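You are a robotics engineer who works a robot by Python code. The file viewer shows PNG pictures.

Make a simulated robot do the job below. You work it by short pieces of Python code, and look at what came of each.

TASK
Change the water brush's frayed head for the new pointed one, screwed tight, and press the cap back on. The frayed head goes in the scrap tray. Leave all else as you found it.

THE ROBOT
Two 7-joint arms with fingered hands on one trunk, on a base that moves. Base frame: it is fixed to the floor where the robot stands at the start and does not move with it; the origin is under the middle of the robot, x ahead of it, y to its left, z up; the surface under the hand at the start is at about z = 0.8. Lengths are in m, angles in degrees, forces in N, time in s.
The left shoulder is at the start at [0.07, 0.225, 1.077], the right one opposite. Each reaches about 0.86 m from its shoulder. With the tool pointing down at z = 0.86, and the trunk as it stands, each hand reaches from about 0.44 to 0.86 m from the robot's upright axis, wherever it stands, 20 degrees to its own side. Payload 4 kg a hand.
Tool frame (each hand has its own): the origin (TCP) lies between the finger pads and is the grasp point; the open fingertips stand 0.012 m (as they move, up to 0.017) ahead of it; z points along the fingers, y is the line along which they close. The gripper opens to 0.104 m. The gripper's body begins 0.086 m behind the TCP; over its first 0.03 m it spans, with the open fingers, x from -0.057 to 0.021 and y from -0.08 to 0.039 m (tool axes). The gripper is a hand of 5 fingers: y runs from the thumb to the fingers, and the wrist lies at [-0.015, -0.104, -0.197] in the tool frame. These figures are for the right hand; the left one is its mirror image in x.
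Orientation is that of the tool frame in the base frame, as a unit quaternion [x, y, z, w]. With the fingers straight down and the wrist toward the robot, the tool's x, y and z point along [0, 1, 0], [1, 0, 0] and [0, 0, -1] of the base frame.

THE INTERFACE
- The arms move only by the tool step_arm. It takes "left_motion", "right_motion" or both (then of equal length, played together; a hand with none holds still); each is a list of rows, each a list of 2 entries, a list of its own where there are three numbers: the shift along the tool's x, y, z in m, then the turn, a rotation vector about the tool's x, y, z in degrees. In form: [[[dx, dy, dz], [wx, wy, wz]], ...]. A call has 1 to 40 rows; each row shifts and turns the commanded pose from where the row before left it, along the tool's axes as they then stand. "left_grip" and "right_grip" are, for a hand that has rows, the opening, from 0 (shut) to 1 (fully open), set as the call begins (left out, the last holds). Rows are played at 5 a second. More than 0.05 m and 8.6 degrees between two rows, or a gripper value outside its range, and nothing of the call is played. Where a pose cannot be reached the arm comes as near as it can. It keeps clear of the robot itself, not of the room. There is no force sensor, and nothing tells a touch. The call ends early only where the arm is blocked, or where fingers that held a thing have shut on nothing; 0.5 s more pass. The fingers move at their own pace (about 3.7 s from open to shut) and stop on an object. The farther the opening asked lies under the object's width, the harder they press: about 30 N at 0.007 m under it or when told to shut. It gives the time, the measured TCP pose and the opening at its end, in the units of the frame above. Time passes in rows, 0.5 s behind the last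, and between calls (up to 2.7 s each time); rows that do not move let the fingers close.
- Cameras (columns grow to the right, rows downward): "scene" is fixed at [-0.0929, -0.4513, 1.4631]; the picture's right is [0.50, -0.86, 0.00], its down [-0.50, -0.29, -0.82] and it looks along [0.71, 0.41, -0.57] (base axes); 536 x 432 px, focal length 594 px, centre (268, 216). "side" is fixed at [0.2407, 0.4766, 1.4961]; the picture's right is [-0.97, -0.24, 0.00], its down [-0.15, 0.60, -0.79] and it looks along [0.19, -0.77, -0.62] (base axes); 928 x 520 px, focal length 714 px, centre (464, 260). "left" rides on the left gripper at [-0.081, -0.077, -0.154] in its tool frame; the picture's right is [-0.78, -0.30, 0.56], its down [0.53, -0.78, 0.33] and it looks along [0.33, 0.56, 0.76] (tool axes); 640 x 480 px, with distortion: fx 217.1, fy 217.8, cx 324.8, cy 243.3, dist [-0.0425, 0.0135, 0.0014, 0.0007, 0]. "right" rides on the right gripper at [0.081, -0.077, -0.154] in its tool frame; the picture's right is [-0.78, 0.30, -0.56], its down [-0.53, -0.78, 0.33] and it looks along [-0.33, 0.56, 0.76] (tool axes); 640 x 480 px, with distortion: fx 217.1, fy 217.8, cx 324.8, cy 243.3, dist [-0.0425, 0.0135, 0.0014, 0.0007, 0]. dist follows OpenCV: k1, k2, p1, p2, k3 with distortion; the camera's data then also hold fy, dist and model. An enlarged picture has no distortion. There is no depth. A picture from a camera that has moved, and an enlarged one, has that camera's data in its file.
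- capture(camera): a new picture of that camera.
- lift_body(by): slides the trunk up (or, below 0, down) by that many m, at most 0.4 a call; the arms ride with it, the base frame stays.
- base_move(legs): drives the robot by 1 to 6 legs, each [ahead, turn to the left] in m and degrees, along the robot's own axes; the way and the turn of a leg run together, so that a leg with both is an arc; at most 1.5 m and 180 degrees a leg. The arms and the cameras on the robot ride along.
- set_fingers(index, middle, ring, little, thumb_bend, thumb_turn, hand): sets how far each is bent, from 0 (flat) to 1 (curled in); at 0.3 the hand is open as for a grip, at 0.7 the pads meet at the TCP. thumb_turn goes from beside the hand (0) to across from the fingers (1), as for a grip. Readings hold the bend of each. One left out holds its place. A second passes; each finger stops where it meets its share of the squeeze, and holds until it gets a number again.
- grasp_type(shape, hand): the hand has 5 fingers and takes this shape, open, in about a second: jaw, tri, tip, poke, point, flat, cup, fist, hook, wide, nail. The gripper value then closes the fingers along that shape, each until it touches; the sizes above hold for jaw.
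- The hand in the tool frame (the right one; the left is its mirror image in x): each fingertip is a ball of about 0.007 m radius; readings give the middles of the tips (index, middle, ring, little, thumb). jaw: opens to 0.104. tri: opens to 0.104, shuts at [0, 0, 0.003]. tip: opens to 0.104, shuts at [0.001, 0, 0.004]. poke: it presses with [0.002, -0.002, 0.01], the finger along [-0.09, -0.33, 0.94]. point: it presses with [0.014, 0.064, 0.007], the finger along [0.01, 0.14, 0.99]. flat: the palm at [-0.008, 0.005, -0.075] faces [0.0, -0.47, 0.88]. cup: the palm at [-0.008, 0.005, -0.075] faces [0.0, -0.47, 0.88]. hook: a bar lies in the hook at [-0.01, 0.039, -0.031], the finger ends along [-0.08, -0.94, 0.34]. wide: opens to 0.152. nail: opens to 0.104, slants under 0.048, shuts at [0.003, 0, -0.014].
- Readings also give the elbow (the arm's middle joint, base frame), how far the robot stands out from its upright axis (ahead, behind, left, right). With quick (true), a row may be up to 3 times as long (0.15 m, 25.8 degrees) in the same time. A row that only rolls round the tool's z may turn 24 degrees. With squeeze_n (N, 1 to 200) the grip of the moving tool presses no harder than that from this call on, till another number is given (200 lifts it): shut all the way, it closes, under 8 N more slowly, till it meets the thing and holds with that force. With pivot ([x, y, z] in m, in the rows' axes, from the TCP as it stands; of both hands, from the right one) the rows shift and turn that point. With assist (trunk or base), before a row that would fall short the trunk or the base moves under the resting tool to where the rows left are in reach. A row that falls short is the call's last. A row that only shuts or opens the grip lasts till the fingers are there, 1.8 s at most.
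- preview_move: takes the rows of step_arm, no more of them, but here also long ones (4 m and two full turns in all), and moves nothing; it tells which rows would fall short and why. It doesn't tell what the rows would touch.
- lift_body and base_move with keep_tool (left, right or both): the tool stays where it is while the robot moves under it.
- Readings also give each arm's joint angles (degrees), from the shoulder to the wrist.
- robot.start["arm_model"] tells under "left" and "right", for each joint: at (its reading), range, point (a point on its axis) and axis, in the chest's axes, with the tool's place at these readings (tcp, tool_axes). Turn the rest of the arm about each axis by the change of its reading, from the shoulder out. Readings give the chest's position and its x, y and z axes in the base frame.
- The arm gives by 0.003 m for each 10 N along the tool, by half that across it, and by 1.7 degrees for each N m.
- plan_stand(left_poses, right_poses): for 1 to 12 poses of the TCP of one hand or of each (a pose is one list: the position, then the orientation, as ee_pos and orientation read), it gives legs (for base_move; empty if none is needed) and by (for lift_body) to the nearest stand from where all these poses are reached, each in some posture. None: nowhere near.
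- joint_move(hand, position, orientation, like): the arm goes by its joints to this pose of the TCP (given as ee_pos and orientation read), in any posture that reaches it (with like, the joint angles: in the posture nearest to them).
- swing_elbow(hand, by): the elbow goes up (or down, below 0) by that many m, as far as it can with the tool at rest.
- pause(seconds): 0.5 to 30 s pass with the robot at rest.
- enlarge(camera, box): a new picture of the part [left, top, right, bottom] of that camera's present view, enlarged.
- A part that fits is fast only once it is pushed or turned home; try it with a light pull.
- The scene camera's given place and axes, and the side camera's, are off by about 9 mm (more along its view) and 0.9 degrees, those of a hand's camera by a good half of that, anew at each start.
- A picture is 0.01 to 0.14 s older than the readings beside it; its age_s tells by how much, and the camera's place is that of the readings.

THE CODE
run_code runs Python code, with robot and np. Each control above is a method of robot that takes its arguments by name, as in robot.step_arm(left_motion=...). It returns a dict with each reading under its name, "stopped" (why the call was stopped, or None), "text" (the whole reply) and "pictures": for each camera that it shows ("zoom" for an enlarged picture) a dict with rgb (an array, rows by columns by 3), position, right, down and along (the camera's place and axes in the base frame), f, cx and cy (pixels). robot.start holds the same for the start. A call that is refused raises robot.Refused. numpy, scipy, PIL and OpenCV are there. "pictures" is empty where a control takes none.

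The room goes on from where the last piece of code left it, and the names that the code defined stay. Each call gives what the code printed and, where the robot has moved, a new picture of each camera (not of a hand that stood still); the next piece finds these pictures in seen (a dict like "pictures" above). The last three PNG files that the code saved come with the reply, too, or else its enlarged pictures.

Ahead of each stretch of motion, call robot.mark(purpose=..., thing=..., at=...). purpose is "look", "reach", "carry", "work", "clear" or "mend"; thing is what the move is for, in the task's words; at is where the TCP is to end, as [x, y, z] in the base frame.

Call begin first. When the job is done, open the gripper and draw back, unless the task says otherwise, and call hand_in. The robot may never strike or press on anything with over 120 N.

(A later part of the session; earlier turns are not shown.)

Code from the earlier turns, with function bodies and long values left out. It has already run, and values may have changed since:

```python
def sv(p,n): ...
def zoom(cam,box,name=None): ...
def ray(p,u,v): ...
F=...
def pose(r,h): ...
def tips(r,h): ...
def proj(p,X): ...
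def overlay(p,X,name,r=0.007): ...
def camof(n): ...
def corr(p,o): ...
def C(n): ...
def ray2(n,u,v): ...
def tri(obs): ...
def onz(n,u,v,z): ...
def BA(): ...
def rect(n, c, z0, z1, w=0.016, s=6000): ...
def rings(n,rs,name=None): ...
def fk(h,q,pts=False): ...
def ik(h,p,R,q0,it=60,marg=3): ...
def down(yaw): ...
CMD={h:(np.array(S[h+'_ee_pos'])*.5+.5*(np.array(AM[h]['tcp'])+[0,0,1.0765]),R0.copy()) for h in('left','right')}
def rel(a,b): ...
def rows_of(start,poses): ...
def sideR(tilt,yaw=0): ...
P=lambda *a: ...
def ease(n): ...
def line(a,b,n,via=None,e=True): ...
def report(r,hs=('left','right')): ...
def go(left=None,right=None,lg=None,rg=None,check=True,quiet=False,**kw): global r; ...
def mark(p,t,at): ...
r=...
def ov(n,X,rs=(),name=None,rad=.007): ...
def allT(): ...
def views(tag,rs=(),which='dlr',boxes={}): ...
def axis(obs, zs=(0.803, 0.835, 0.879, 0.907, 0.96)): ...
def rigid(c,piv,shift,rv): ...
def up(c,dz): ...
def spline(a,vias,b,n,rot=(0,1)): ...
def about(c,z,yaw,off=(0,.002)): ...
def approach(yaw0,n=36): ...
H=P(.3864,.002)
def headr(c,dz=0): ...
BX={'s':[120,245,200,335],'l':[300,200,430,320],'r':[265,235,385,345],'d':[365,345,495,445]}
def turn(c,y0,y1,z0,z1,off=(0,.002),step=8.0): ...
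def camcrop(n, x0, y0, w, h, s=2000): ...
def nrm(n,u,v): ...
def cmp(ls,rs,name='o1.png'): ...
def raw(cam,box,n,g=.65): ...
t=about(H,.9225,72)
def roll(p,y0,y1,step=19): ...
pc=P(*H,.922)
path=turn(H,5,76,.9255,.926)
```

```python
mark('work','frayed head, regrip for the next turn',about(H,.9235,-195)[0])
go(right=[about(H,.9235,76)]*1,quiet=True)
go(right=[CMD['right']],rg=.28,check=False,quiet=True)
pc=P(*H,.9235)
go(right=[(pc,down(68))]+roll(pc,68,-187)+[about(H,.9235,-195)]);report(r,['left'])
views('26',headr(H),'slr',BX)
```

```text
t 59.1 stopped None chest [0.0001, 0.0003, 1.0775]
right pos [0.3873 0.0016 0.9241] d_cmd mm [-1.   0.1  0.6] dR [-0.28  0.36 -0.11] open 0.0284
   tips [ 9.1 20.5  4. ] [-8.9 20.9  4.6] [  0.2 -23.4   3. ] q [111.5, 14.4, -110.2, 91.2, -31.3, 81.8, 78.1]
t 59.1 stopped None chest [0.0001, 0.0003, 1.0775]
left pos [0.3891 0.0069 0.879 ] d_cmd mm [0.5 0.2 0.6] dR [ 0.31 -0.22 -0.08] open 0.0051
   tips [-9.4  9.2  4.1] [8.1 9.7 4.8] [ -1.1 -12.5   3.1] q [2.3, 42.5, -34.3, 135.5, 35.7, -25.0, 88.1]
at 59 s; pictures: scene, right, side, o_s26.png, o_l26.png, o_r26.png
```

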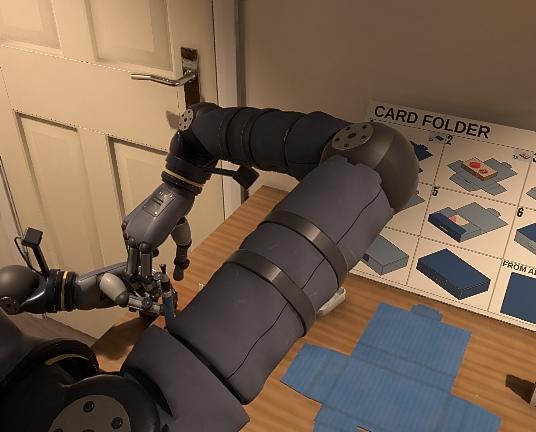

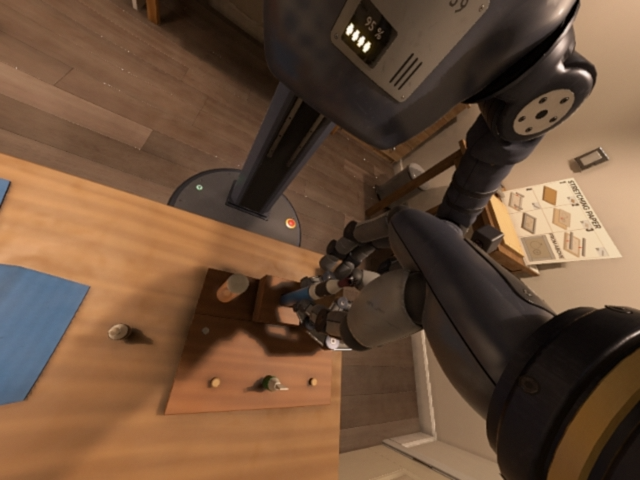

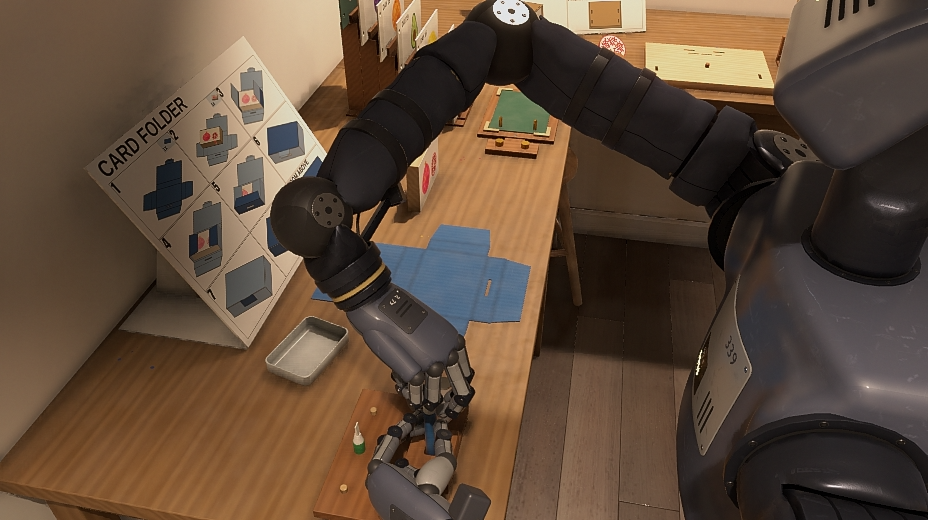

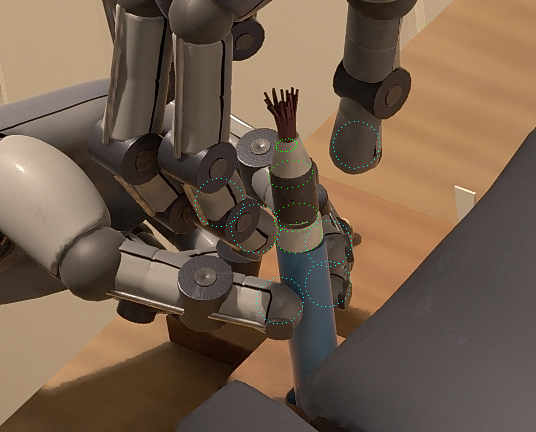

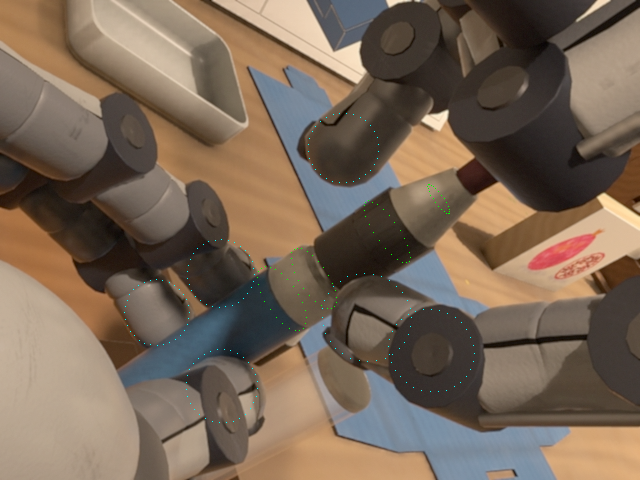

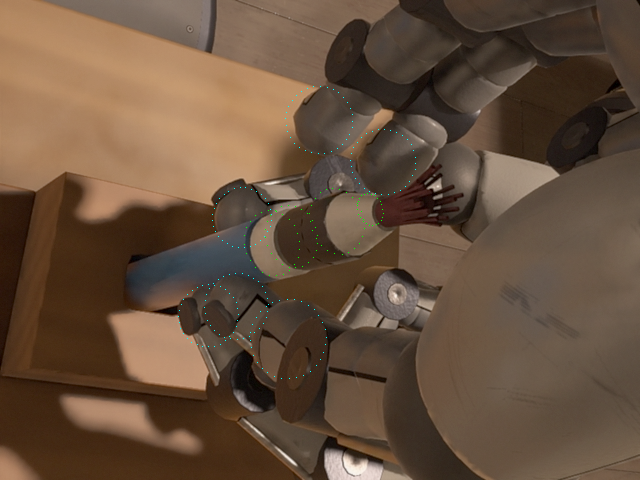

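```python
H=P(.3866,.0016)
path=turn(H,-195,-95,.9235,.926)
mark('work','frayed head, unscrew',path[-1][0])
go(right=[CMD['right']],rg=0,squeeze_n=8,check=False)
go(right=path);report(r,['left'])
views('27',headr(H),'lr',BX)
path=turn(H,-95,5,.926,.927)
go(right=path);report(r,['left'])
views('28',headr(H),'slrd',BX)
cmp(['l24','l27','l28'],['r24','r27','r28'])
```

```text
t 60.8 stopped None chest [0.0001, 0.0002, 1.0775]
right pos [0.3874 0.0013 0.9236] d_cmd mm [-0.9 -0.2  0.1] dR [-0.21  0.27  0.14] open 0.003
   tips [8.6 8.4 5.3] [-8.9  7.5  3.7] [  0.  -11.5   4.1] q [111.4, 14.4, -110.2, 91.2, -31.4, 81.9, 77.8]
t 64.0 stopped None chest [0.0005, 0.0011, 1.0781]
right pos [0.3871 0.005  0.9244] d_cmd mm [ 0.3  1.4 -1.6] dR [ 0.01  0.23 -0.16] open 0.0044
   tips [8.5 8.7 3.9] [-8.9  7.4  3.8] [  0.  -11.5   4.1] q [110.2, -1.9, -101.4, 95.7, -64.9, 113.3, 8.9]
t 64.0 stopped None chest [0.0005, 0.0011, 1.0781]
left pos [0.3895 0.0075 0.8808] d_cmd mm [0.9 0.8 2.4] dR [ 0.19 -0.11 -0.06] open 0.0049
   tips [-9.4  9.2  4.1] [8.1 9.7 4.8] [ -1.1 -12.5   3.1] q [2.3, 42.7, -34.2, 135.5, 35.9, -24.8, 88.1]
t 67.0 stopped None chest [0.0004, -0.0008, 1.0751]
right pos [0.3851 0.0019 0.9265] d_cmd mm [ 0.5  0.5 -0.5] dR [-0.08  0.08 -0.06] open 0.0022
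   tips [9.4 8.2 4.4] [-8.9  7.4  3.8] [  0.  -11.5   4.1] q [119.3, 17.6, -103.5, 132.0, -107.3, 80.7, -67.7]
t 67.0 stopped None chest [0.0004, -0.0008, 1.0751]
left pos [0.3886 0.0072 0.8795] d_cmd mm [0.  0.5 1.1] dR [ 0.19 -0.11 -0.06] open 0.0049
   tips [-10.8   8.6   3.5] [7.7 8.9 3.9] [ -0.8 -13.9   3.6] q [2.4, 42.7, -34.1, 135.7, 35.9, -25.1, 88.2]
at 67 s; pictures: scene, right, side, o_r28.png, o_d28.png, o1.png
```

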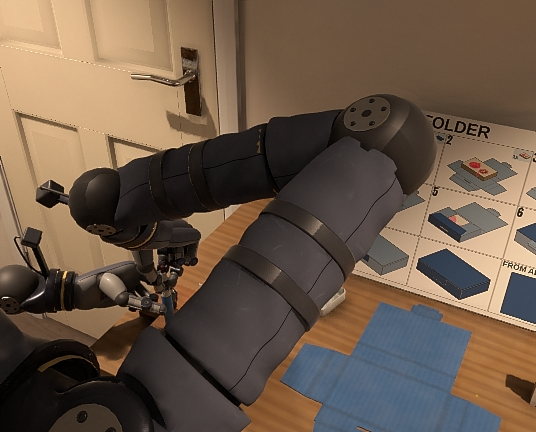

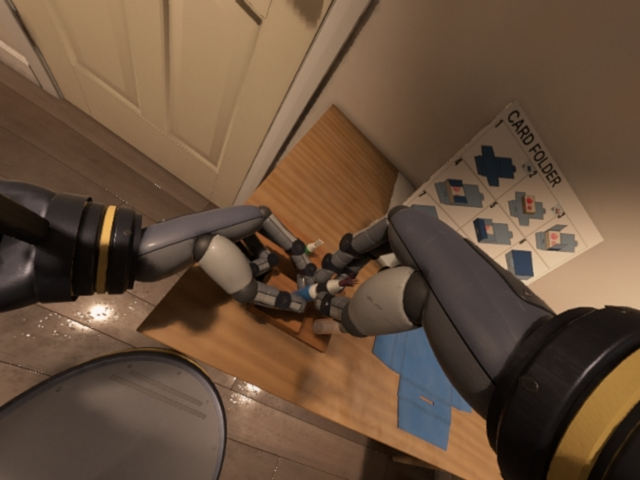

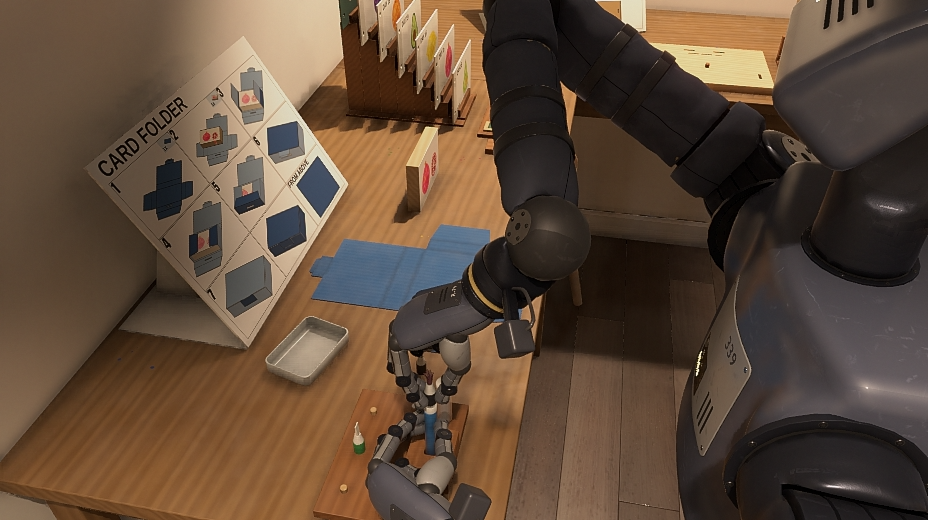

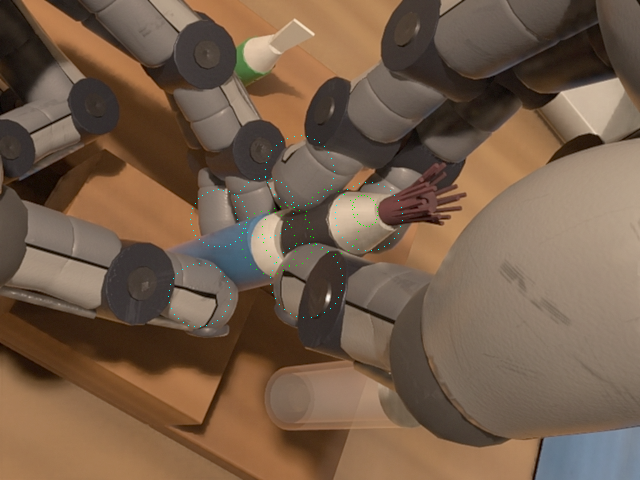

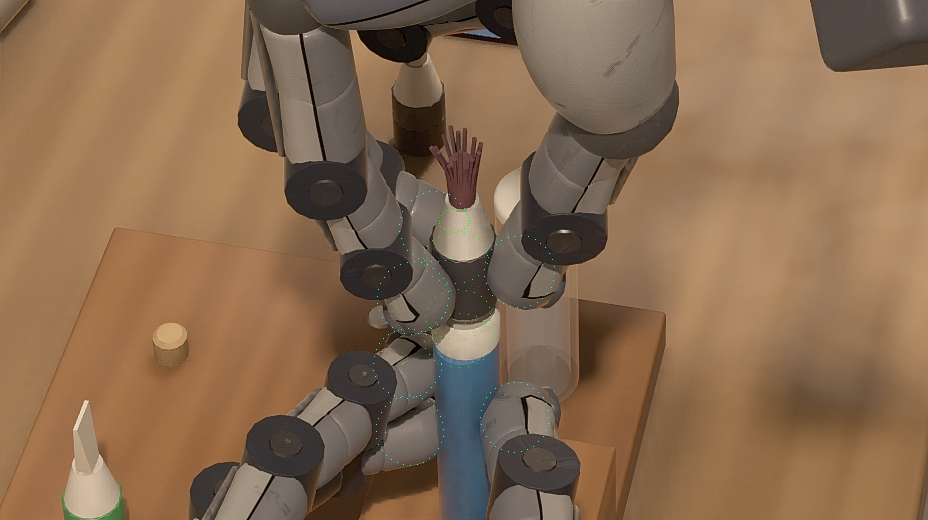

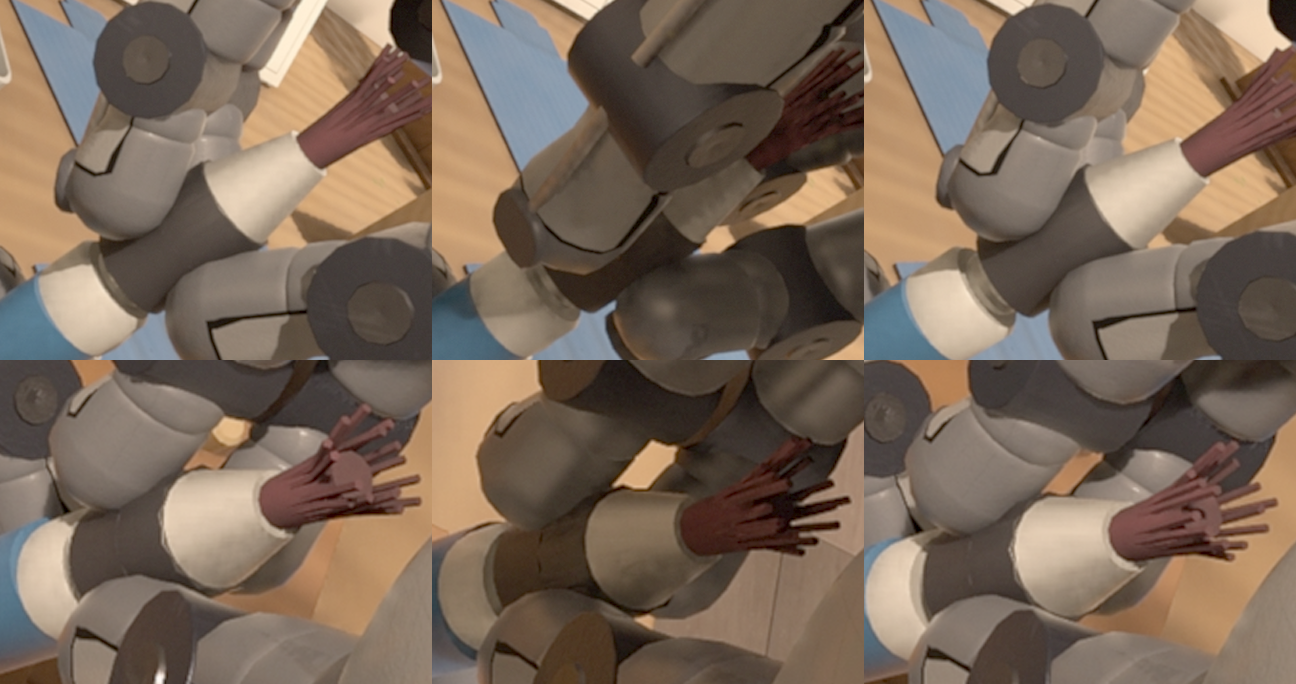

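```python
c0=CMD['right']
path=turn(H,5,76,.927,.930)
n=len(path);path=[(p+R@P(0,.001,0)*(i+1)/n,R) for i,(p,R) in enumerate(path)]
mark('work','frayed head, unscrew',path[-1][0])
go(right=path);report(r,['left'])
raw('scene',[130,255,200,320],'s29');raw('left',[340,235,420,300],'l29');raw('right',[290,260,360,315],'r29')
```

```text
t 69.4 stopped None chest [0.0005, -0.0003, 1.0752]
right pos [0.386  0.0014 0.9279] d_cmd mm [-0.4  0.8 -2.1] dR [0.24 0.09 0.33] open 0.0028
   tips [9.4 8.2 4.4] [-9.   6.9  4. ] [  0.1 -12.1   3.3] q [111.1, 37.1, -102.9, 124.8, -83.3, 44.1, -168.0]
t 69.4 stopped None chest [0.0005, -0.0003, 1.0752]
left pos [0.3879 0.006  0.8804] d_cmd mm [-0.7 -0.7  2. ] dR [ 0.08 -0.22 -0.07] open 0.0049
   tips [-10.8   8.6   3.5] [7.7 8.9 3.9] [ -0.8 -13.9   3.6] q [2.4, 42.6, -34.1, 135.8, 35.8, -25.2, 88.3]
at 69 s; pictures: scene, right, side, s29.png, l29.png, r29.png
```

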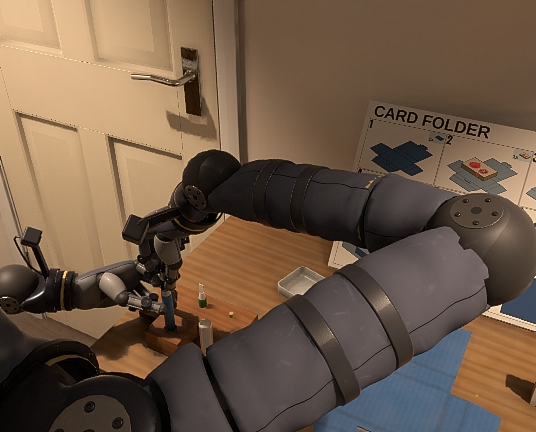

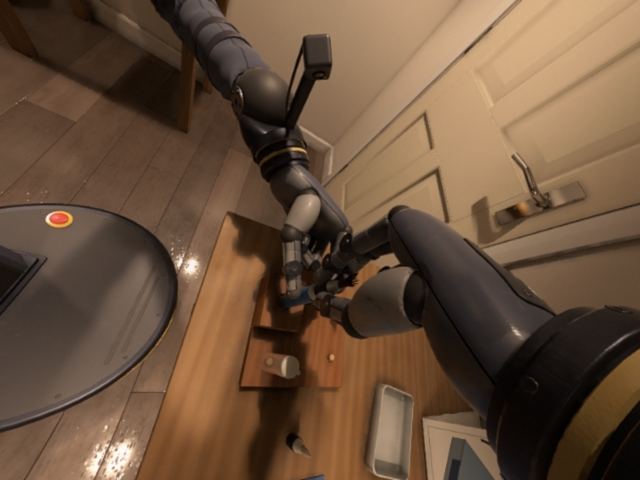

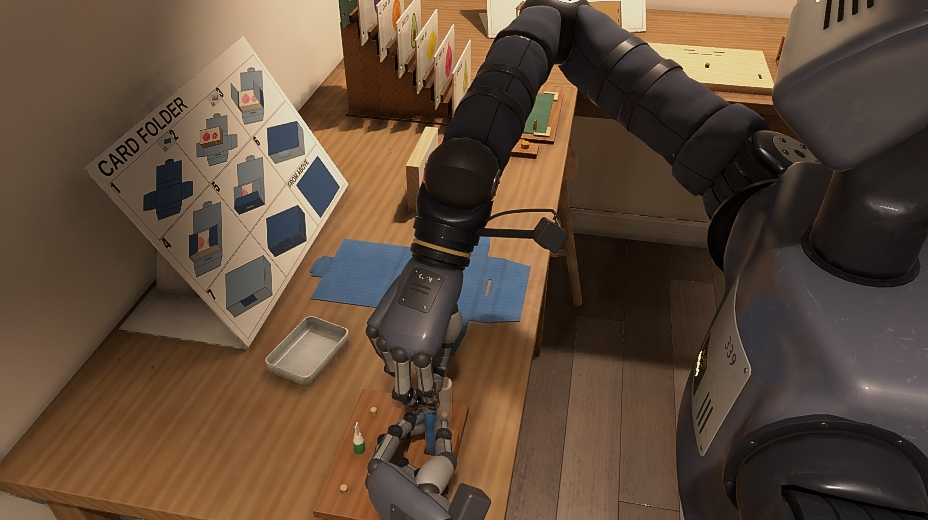

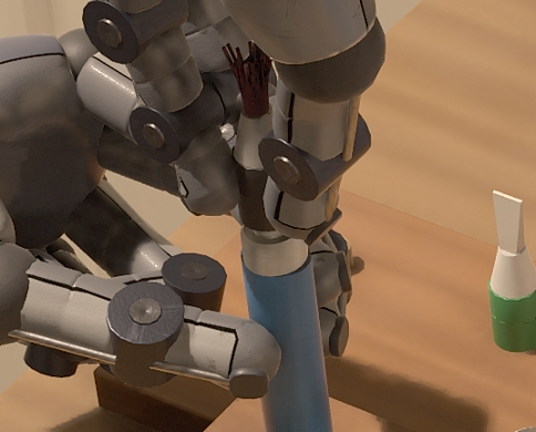

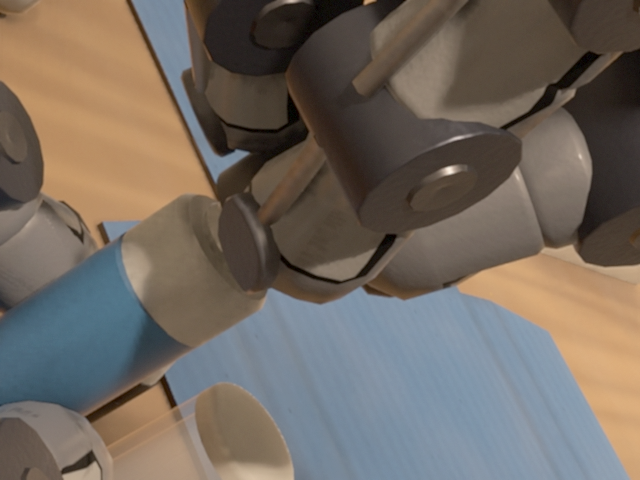

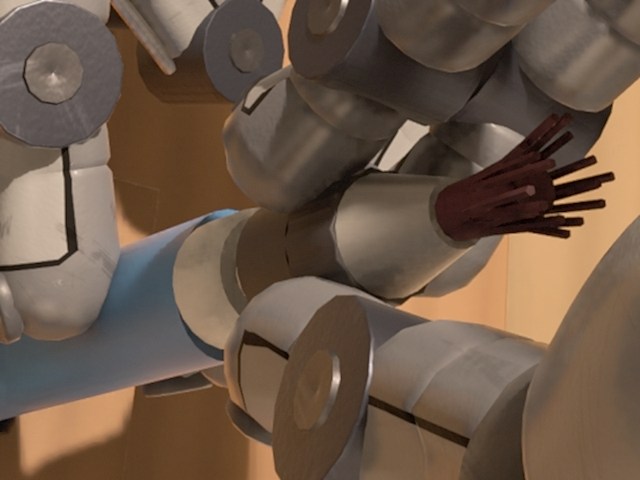

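```python
mark('work','frayed head, regrip for the next turn',about(H,.925,-195)[0])
go(right=[up(CMD['right'],-.004)],quiet=True)
go(right=[CMD['right']],rg=.28,check=False,quiet=True)
pc=P(*H,.9255)
go(right=[(pc,down(68))]+roll(pc,68,-187)+[about(H,.925,-195)]);report(r,['left'])
views('30',headr(H),'slr',BX)
cmp(['l23','l26','l30'],['r23','r26','r30'])
```

```text
t 75.2 stopped None chest [0.0003, -0.0005, 1.0751]
right pos [0.3873 0.0018 0.9249] d_cmd mm [-1.2  0.7 -0.1] dR [-0.09 -0.07 -0.21] open 0.0283
   tips [ 8.9 22.1  3.9] [-8.8 22.1  3.8] [ -1.  -22.6   3.2] q [111.6, 14.6, -109.8, 91.4, -31.6, 81.7, 78.4]
t 75.2 stopped None chest [0.0003, -0.0005, 1.0751]
left pos [0.3889 0.006  0.8793] d_cmd mm [ 0.3 -0.7  0.9] dR [ 0.31 -0.22 -0.08] open 0.0049
   tips [-9.2  8.7  3.8] [7.7 8.9 3.9] [  0.2 -14.1   2.7] q [2.4, 42.5, -34.2, 135.6, 35.8, -25.2, 88.1]
at 75 s; pictures: scene, right, side, o_l30.png, o_r30.png, o1.png
```

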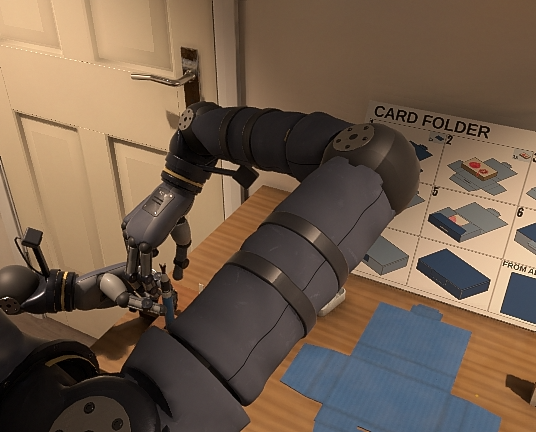

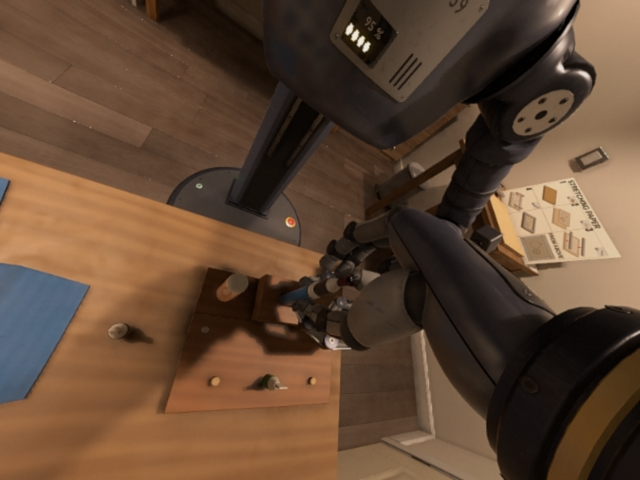

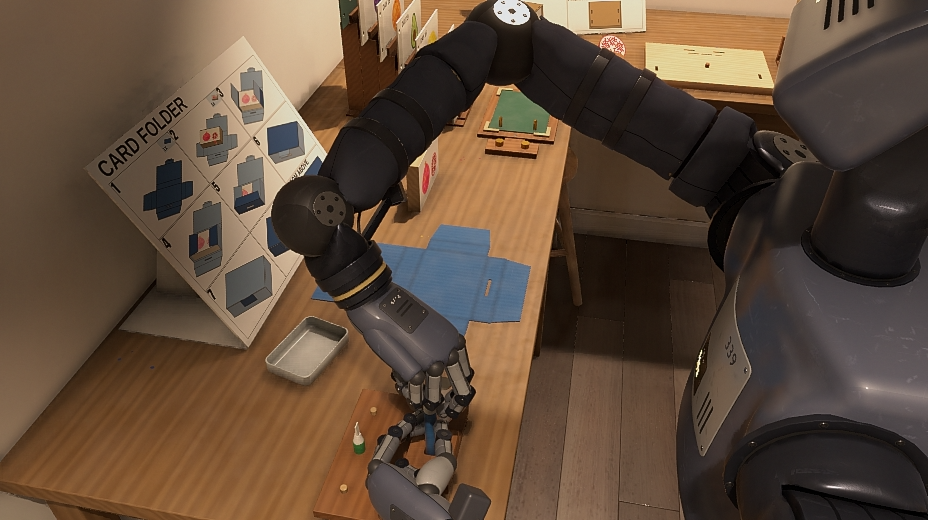

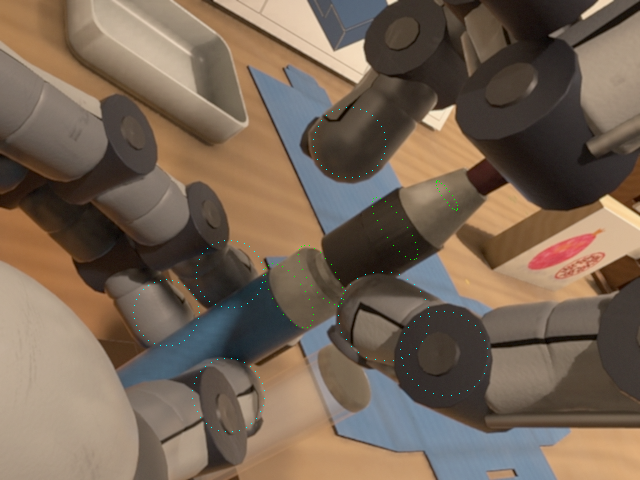

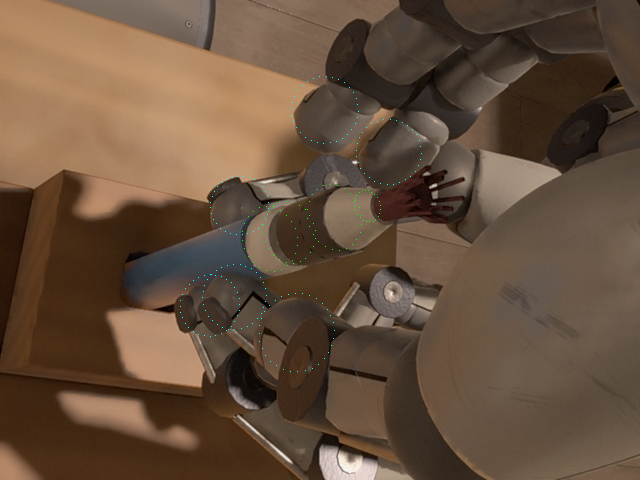

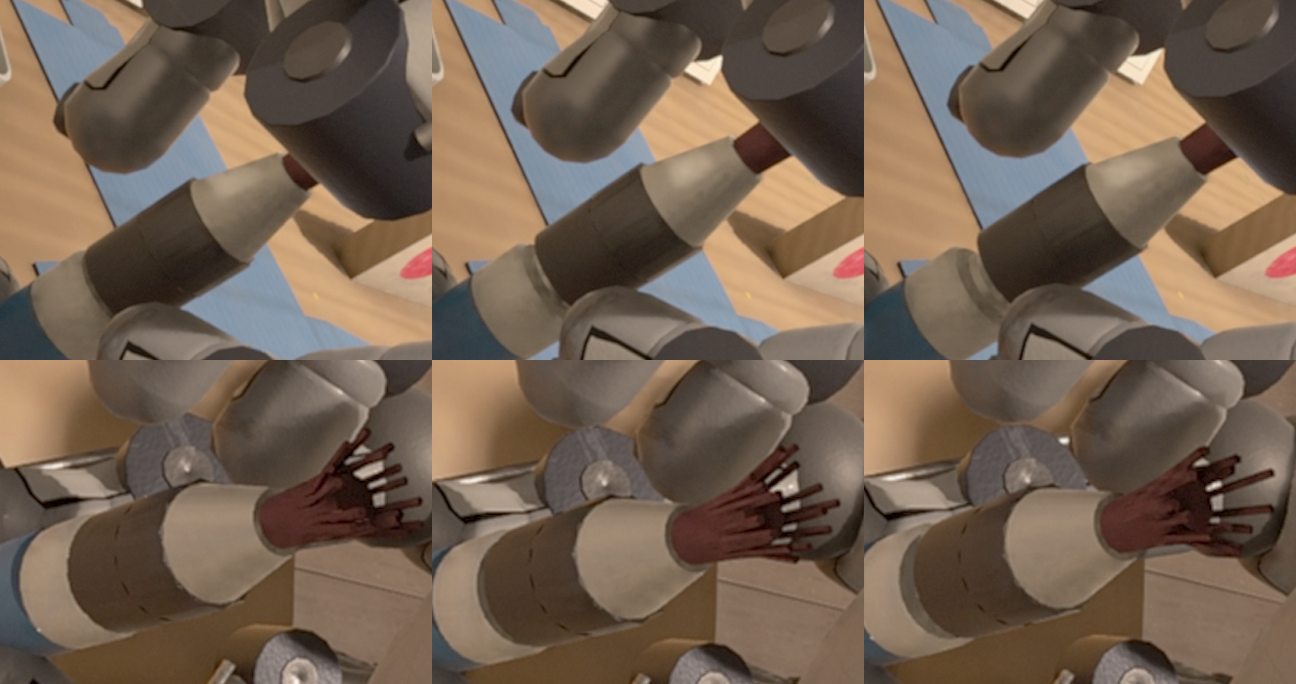

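```python
H=P(.3864,.0016)
path=turn(H,-195,-95,.925,.9285)
mark('work','frayed head, unscrew',path[-1][0])
go(right=[CMD['right']],rg=0,squeeze_n=8,check=False)
go(right=path);report(r,['left'])
views('31',headr(H),'lr',BX)
cmp(['l28','l30','l31'],['r28','r30','r31'])
```

```text
t 76.9 stopped None chest [0.0004, -0.0005, 1.0751]
right pos [0.3875 0.0015 0.9246] d_cmd mm [-1.   0.4 -0.4] dR [-0.18 -0.14  0.05] open 0.0034
   tips [8.7 8.1 5.6] [-8.7  7.3  3.6] [ -0.3 -11.5   2.3] q [111.6, 14.6, -109.8, 91.4, -31.7, 81.7, 78.2]
t 80.2 stopped None chest [-0.0001, 0.0006, 1.0771]
right pos [0.3863 0.0045 0.928 ] d_cmd mm [-0.3  0.9 -0.5] dR [-0.11  0.12  0.07] open 0.0018
   tips [8.7 8.1 5.6] [-9.2  8.2  4.1] [ -0.3 -11.5   2.3] q [110.2, -1.9, -100.9, 95.8, -64.9, 113.8, 9.1]
t 80.2 stopped None chest [-0.0001, 0.0006, 1.0771]
left pos [0.3886 0.0079 0.8806] d_cmd mm [0.  1.2 2.2] dR [ 0.07 -0.11 -0.06] open 0.0049
   tips [-10.1   7.7   3.8] [7.7 8.9 3.9] [ -1.2 -14.1   2.9] q [2.3, 42.7, -34.2, 135.6, 35.9, -24.9, 88.1]
at 80 s; pictures: scene, right, side, o_l31.png, o_r31.png, o1.png
```

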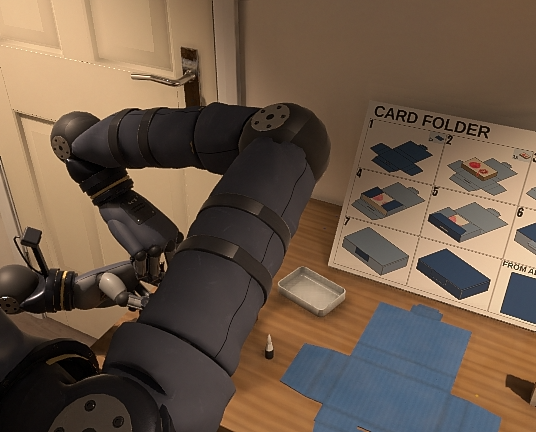

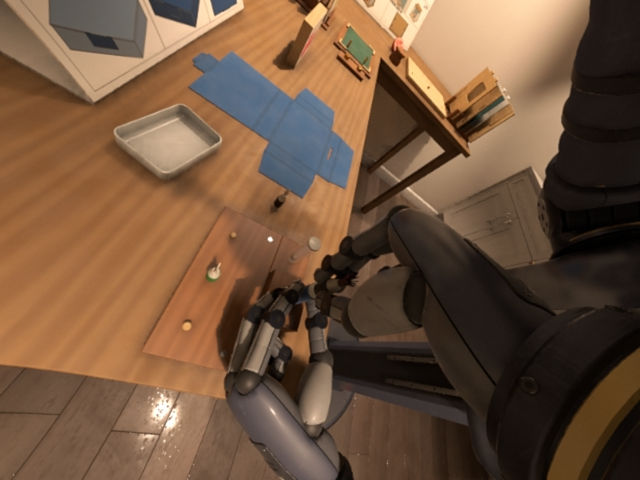

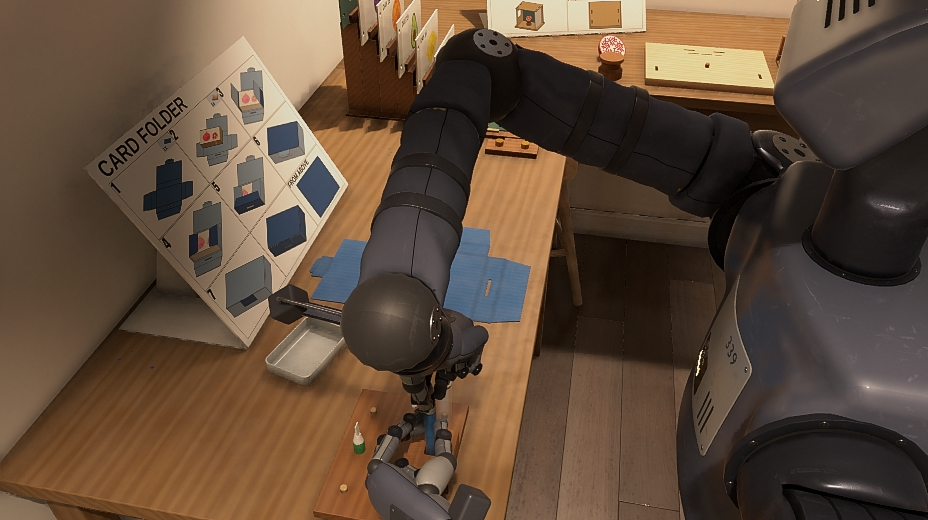

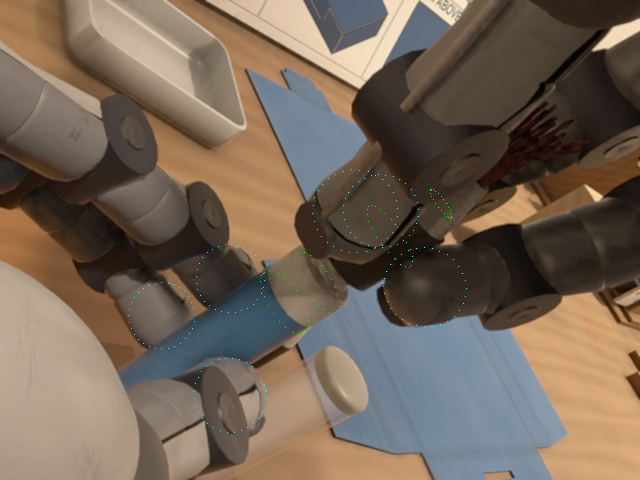

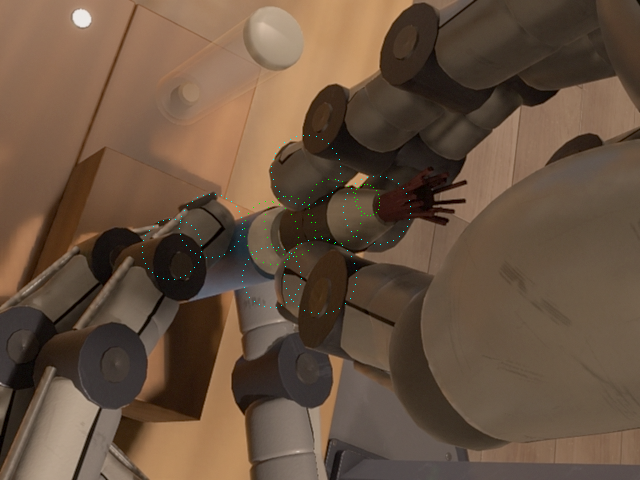

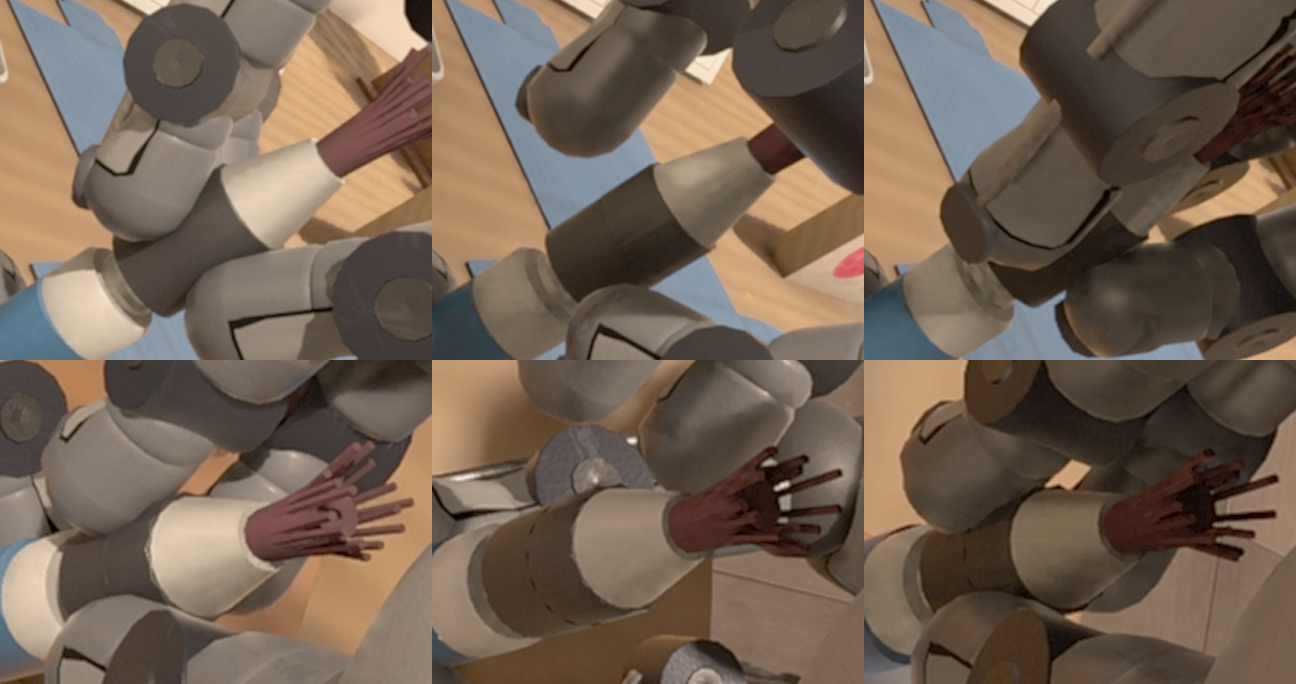

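```python
path=turn(H,-95,5,.9285,.930,off=(0,.0015))
mark('work','frayed head, unscrew',path[-1][0])
go(right=path);report(r,['left'])
views('32',headr(H),'lrd',BX)
cmp(['l28','l31','l32'],['r28','r31','r32'])
```

```text
t 83.4 stopped None chest [-0.0001, 0.0007, 1.0772]
right pos [0.3841 0.0019 0.9282] d_cmd mm [-0.8  0.4 -1.8] dR [-0.08  0.08  0.11] open 0.0019
   tips [8.7 8.1 5.6] [-9.2  8.2  4.1] [ -0.3 -11.5   2.3] q [119.3, 17.6, -103.4, 132.0, -107.3, 80.7, -67.8]
t 83.4 stopped None chest [-0.0001, 0.0007, 1.0772]
left pos [0.3881 0.0067 0.8817] d_cmd mm [-0.5 -0.   3.3] dR [ 0.02 -0.39 -0.14] open 0.005
   tips [-9.   7.5  3.7] [9.1 7.8 5. ] [  0.1 -13.8   3.3] q [2.3, 42.7, -34.2, 135.7, 35.9, -24.9, 88.1]
at 83 s; pictures: scene, right, side, o_r32.png, o_d32.png, o1.png
```

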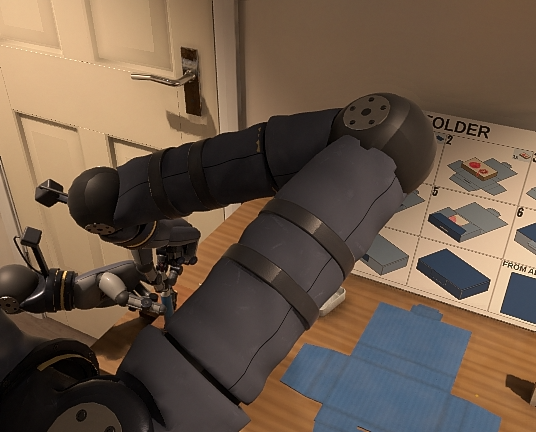

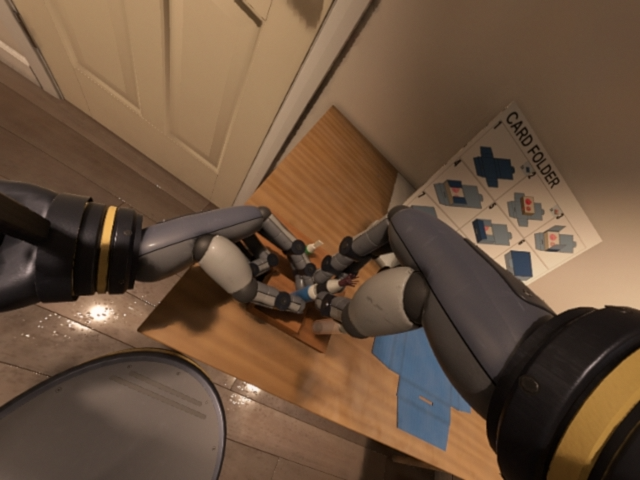

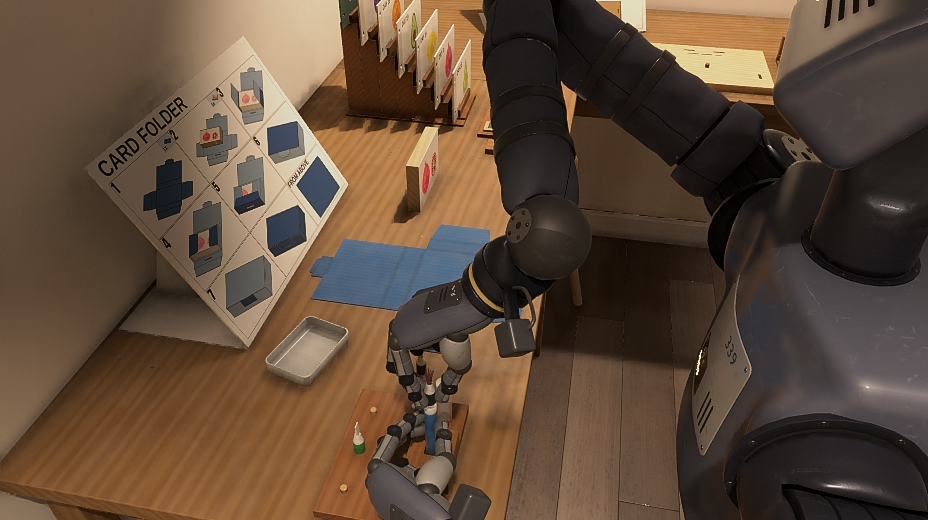

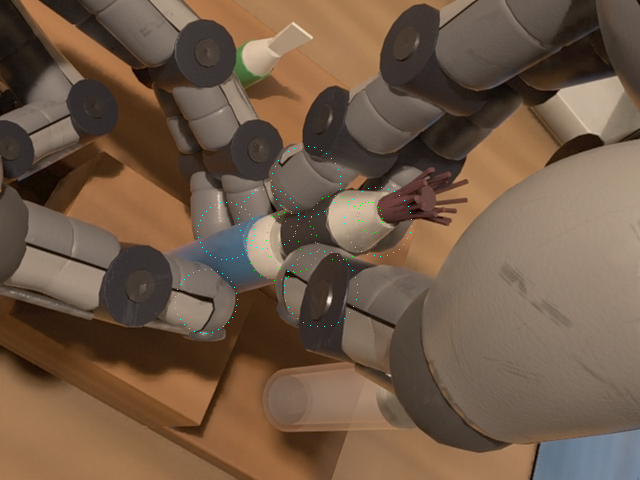

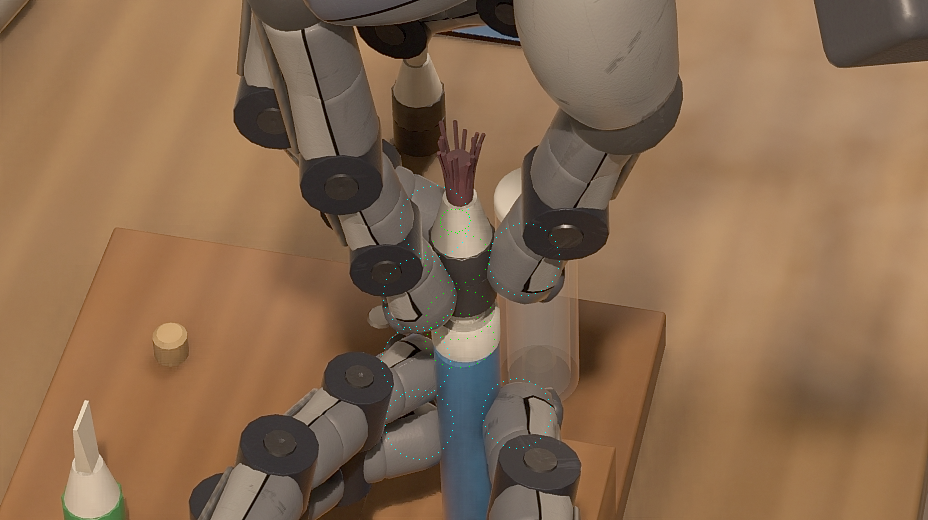

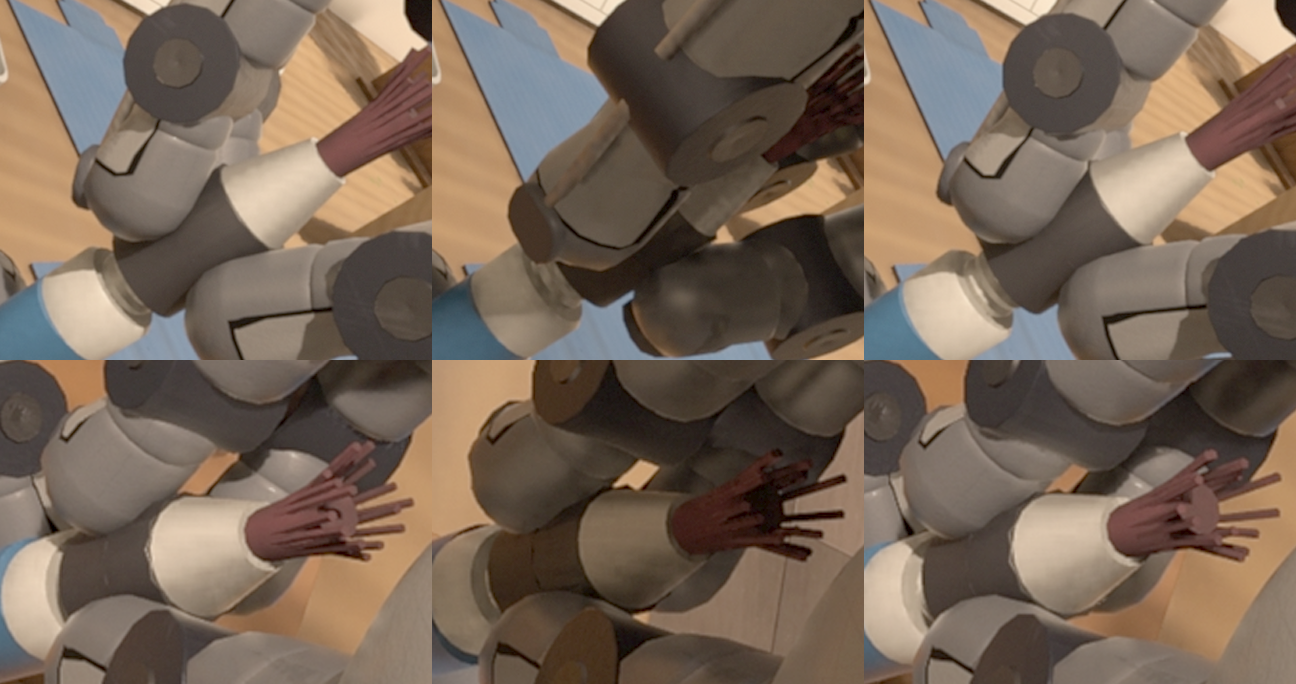

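```python
path=turn(H,5,76,.930,.9305,off=(0,.001))
mark('work','frayed head, unscrew',path[-1][0])
go(right=path);report(r,['left'])
raw('scene',[130,255,200,320],'s33');raw('left',[340,235,420,300],'l33');raw('right',[290,260,360,315],'r33')
```

```text
t 85.8 stopped None chest [0.0, 0.0006, 1.077]
right pos [0.3855 0.0014 0.9318] d_cmd mm [-0.7  0.8  1.3] dR [0.24 0.09 0.33] open 0.0019
   tips [9.8 6.6 5.8] [-9.2  8.2  4.1] [ -0.7 -12.4   2.7] q [110.4, 37.1, -101.8, 124.7, -83.2, 45.0, -168.0]
t 85.8 stopped None chest [0.0, 0.0006, 1.077]
left pos [0.3879 0.0073 0.8794] d_cmd mm [-0.7  0.6  1. ] dR [ 0.37 -0.16 -0.13] open 0.0052
   tips [-9.   7.5  3.7] [9.1 9.8 5. ] [  0.9 -14.6   3. ] q [2.3, 42.5, -34.3, 135.5, 35.8, -25.2, 88.1]
at 86 s; pictures: scene, right, side, s33.png, l33.png, r33.png
```

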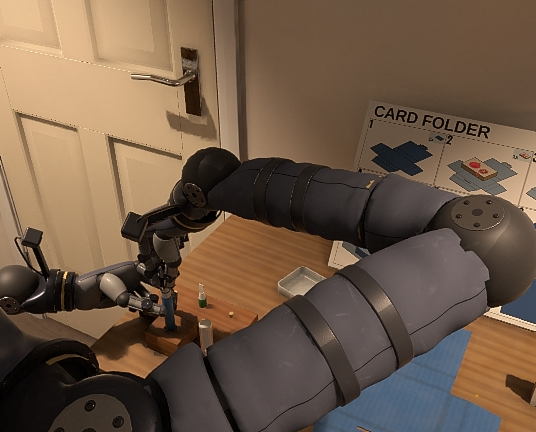

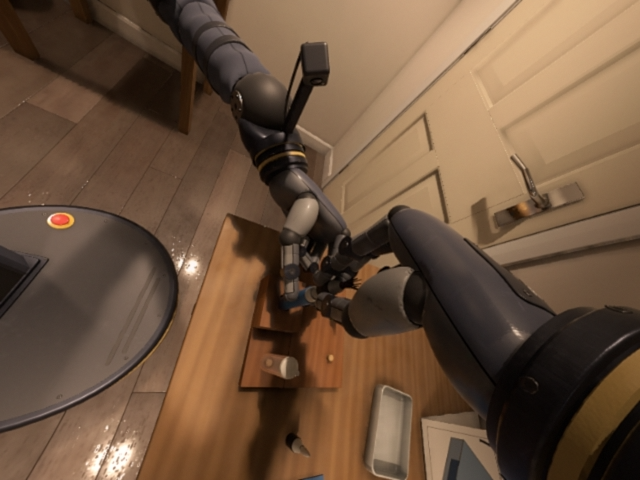

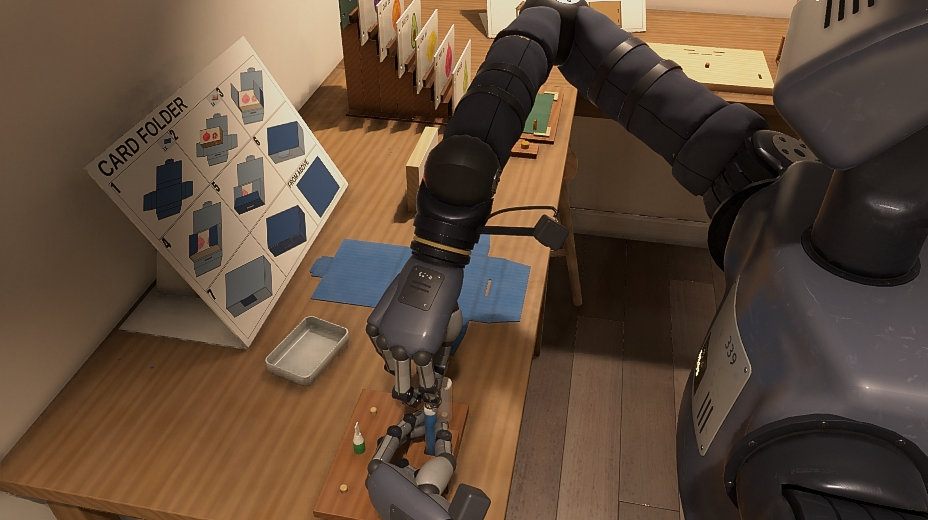

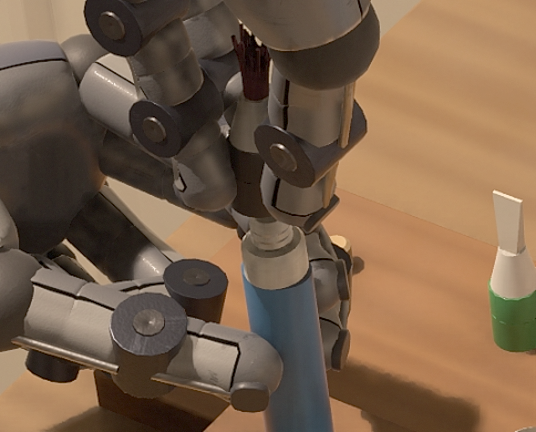

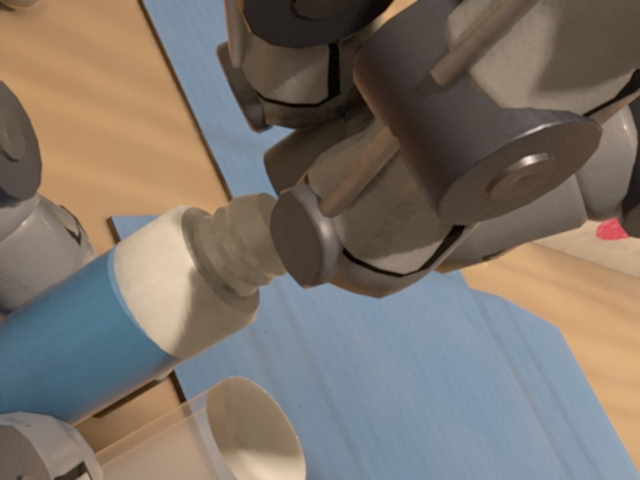

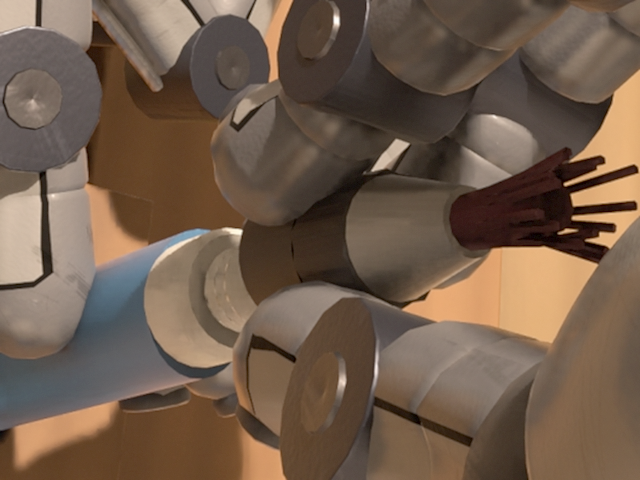

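```python
for z in(.815,.82):
    print(z,[onz('s4',u,v,z) for u,v in[(217,91),(446,215),(318,322),(86,183)]])
    print(z,[onz('d7',u,v,z) for u,v in[(268,394),(367,428),(154,508)]])
    print(z,[onz('r1',u,v,z) for u,v in[(447,47),(569,155),(485,219),(344,101)]])
print(tri(F['newtip']))
```

```text
0.815 [array([ 0.6361, -0.0942,  0.815 ]), array([ 0.6165, -0.1849,  0.815 ]), array([ 0.5526, -0.1714,  0.815 ]), array([ 0.574 , -0.0795,  0.815 ])]
0.815 [array([ 0.6129, -0.1883,  0.815 ]), array([ 0.5523, -0.1758,  0.815 ]), array([ 0.6353, -0.0971,  0.815 ])]
0.815 [array([ 0.634 , -0.0929,  0.815 ]), array([ 0.613 , -0.1862,  0.815 ]), array([ 0.5513, -0.173 ,  0.815 ]), array([ 0.5729, -0.0798,  0.815 ])]
0.82 [array([ 0.6304, -0.0969,  0.82  ]), array([ 0.611, -0.187,  0.82 ]), array([ 0.5476, -0.1736,  0.82  ]), array([ 0.5689, -0.0823,  0.82  ])]
0.82 [array([ 0.6101, -0.1834,  0.82  ]), array([ 0.5499, -0.171 ,  0.82  ]), array([ 0.6324, -0.0929,  0.82  ])]
0.82 [array([ 0.6315, -0.0948,  0.82  ]), array([ 0.6108, -0.1869,  0.82  ]), array([ 0.5499, -0.1738,  0.82  ]), array([ 0.5712, -0.0819,  0.82  ])]
(array([ 0.4382, -0.1401,  0.8446]), [0.2, 0.3, 0.4])
at 86 s; pictures: none, as the robot has not moved
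```

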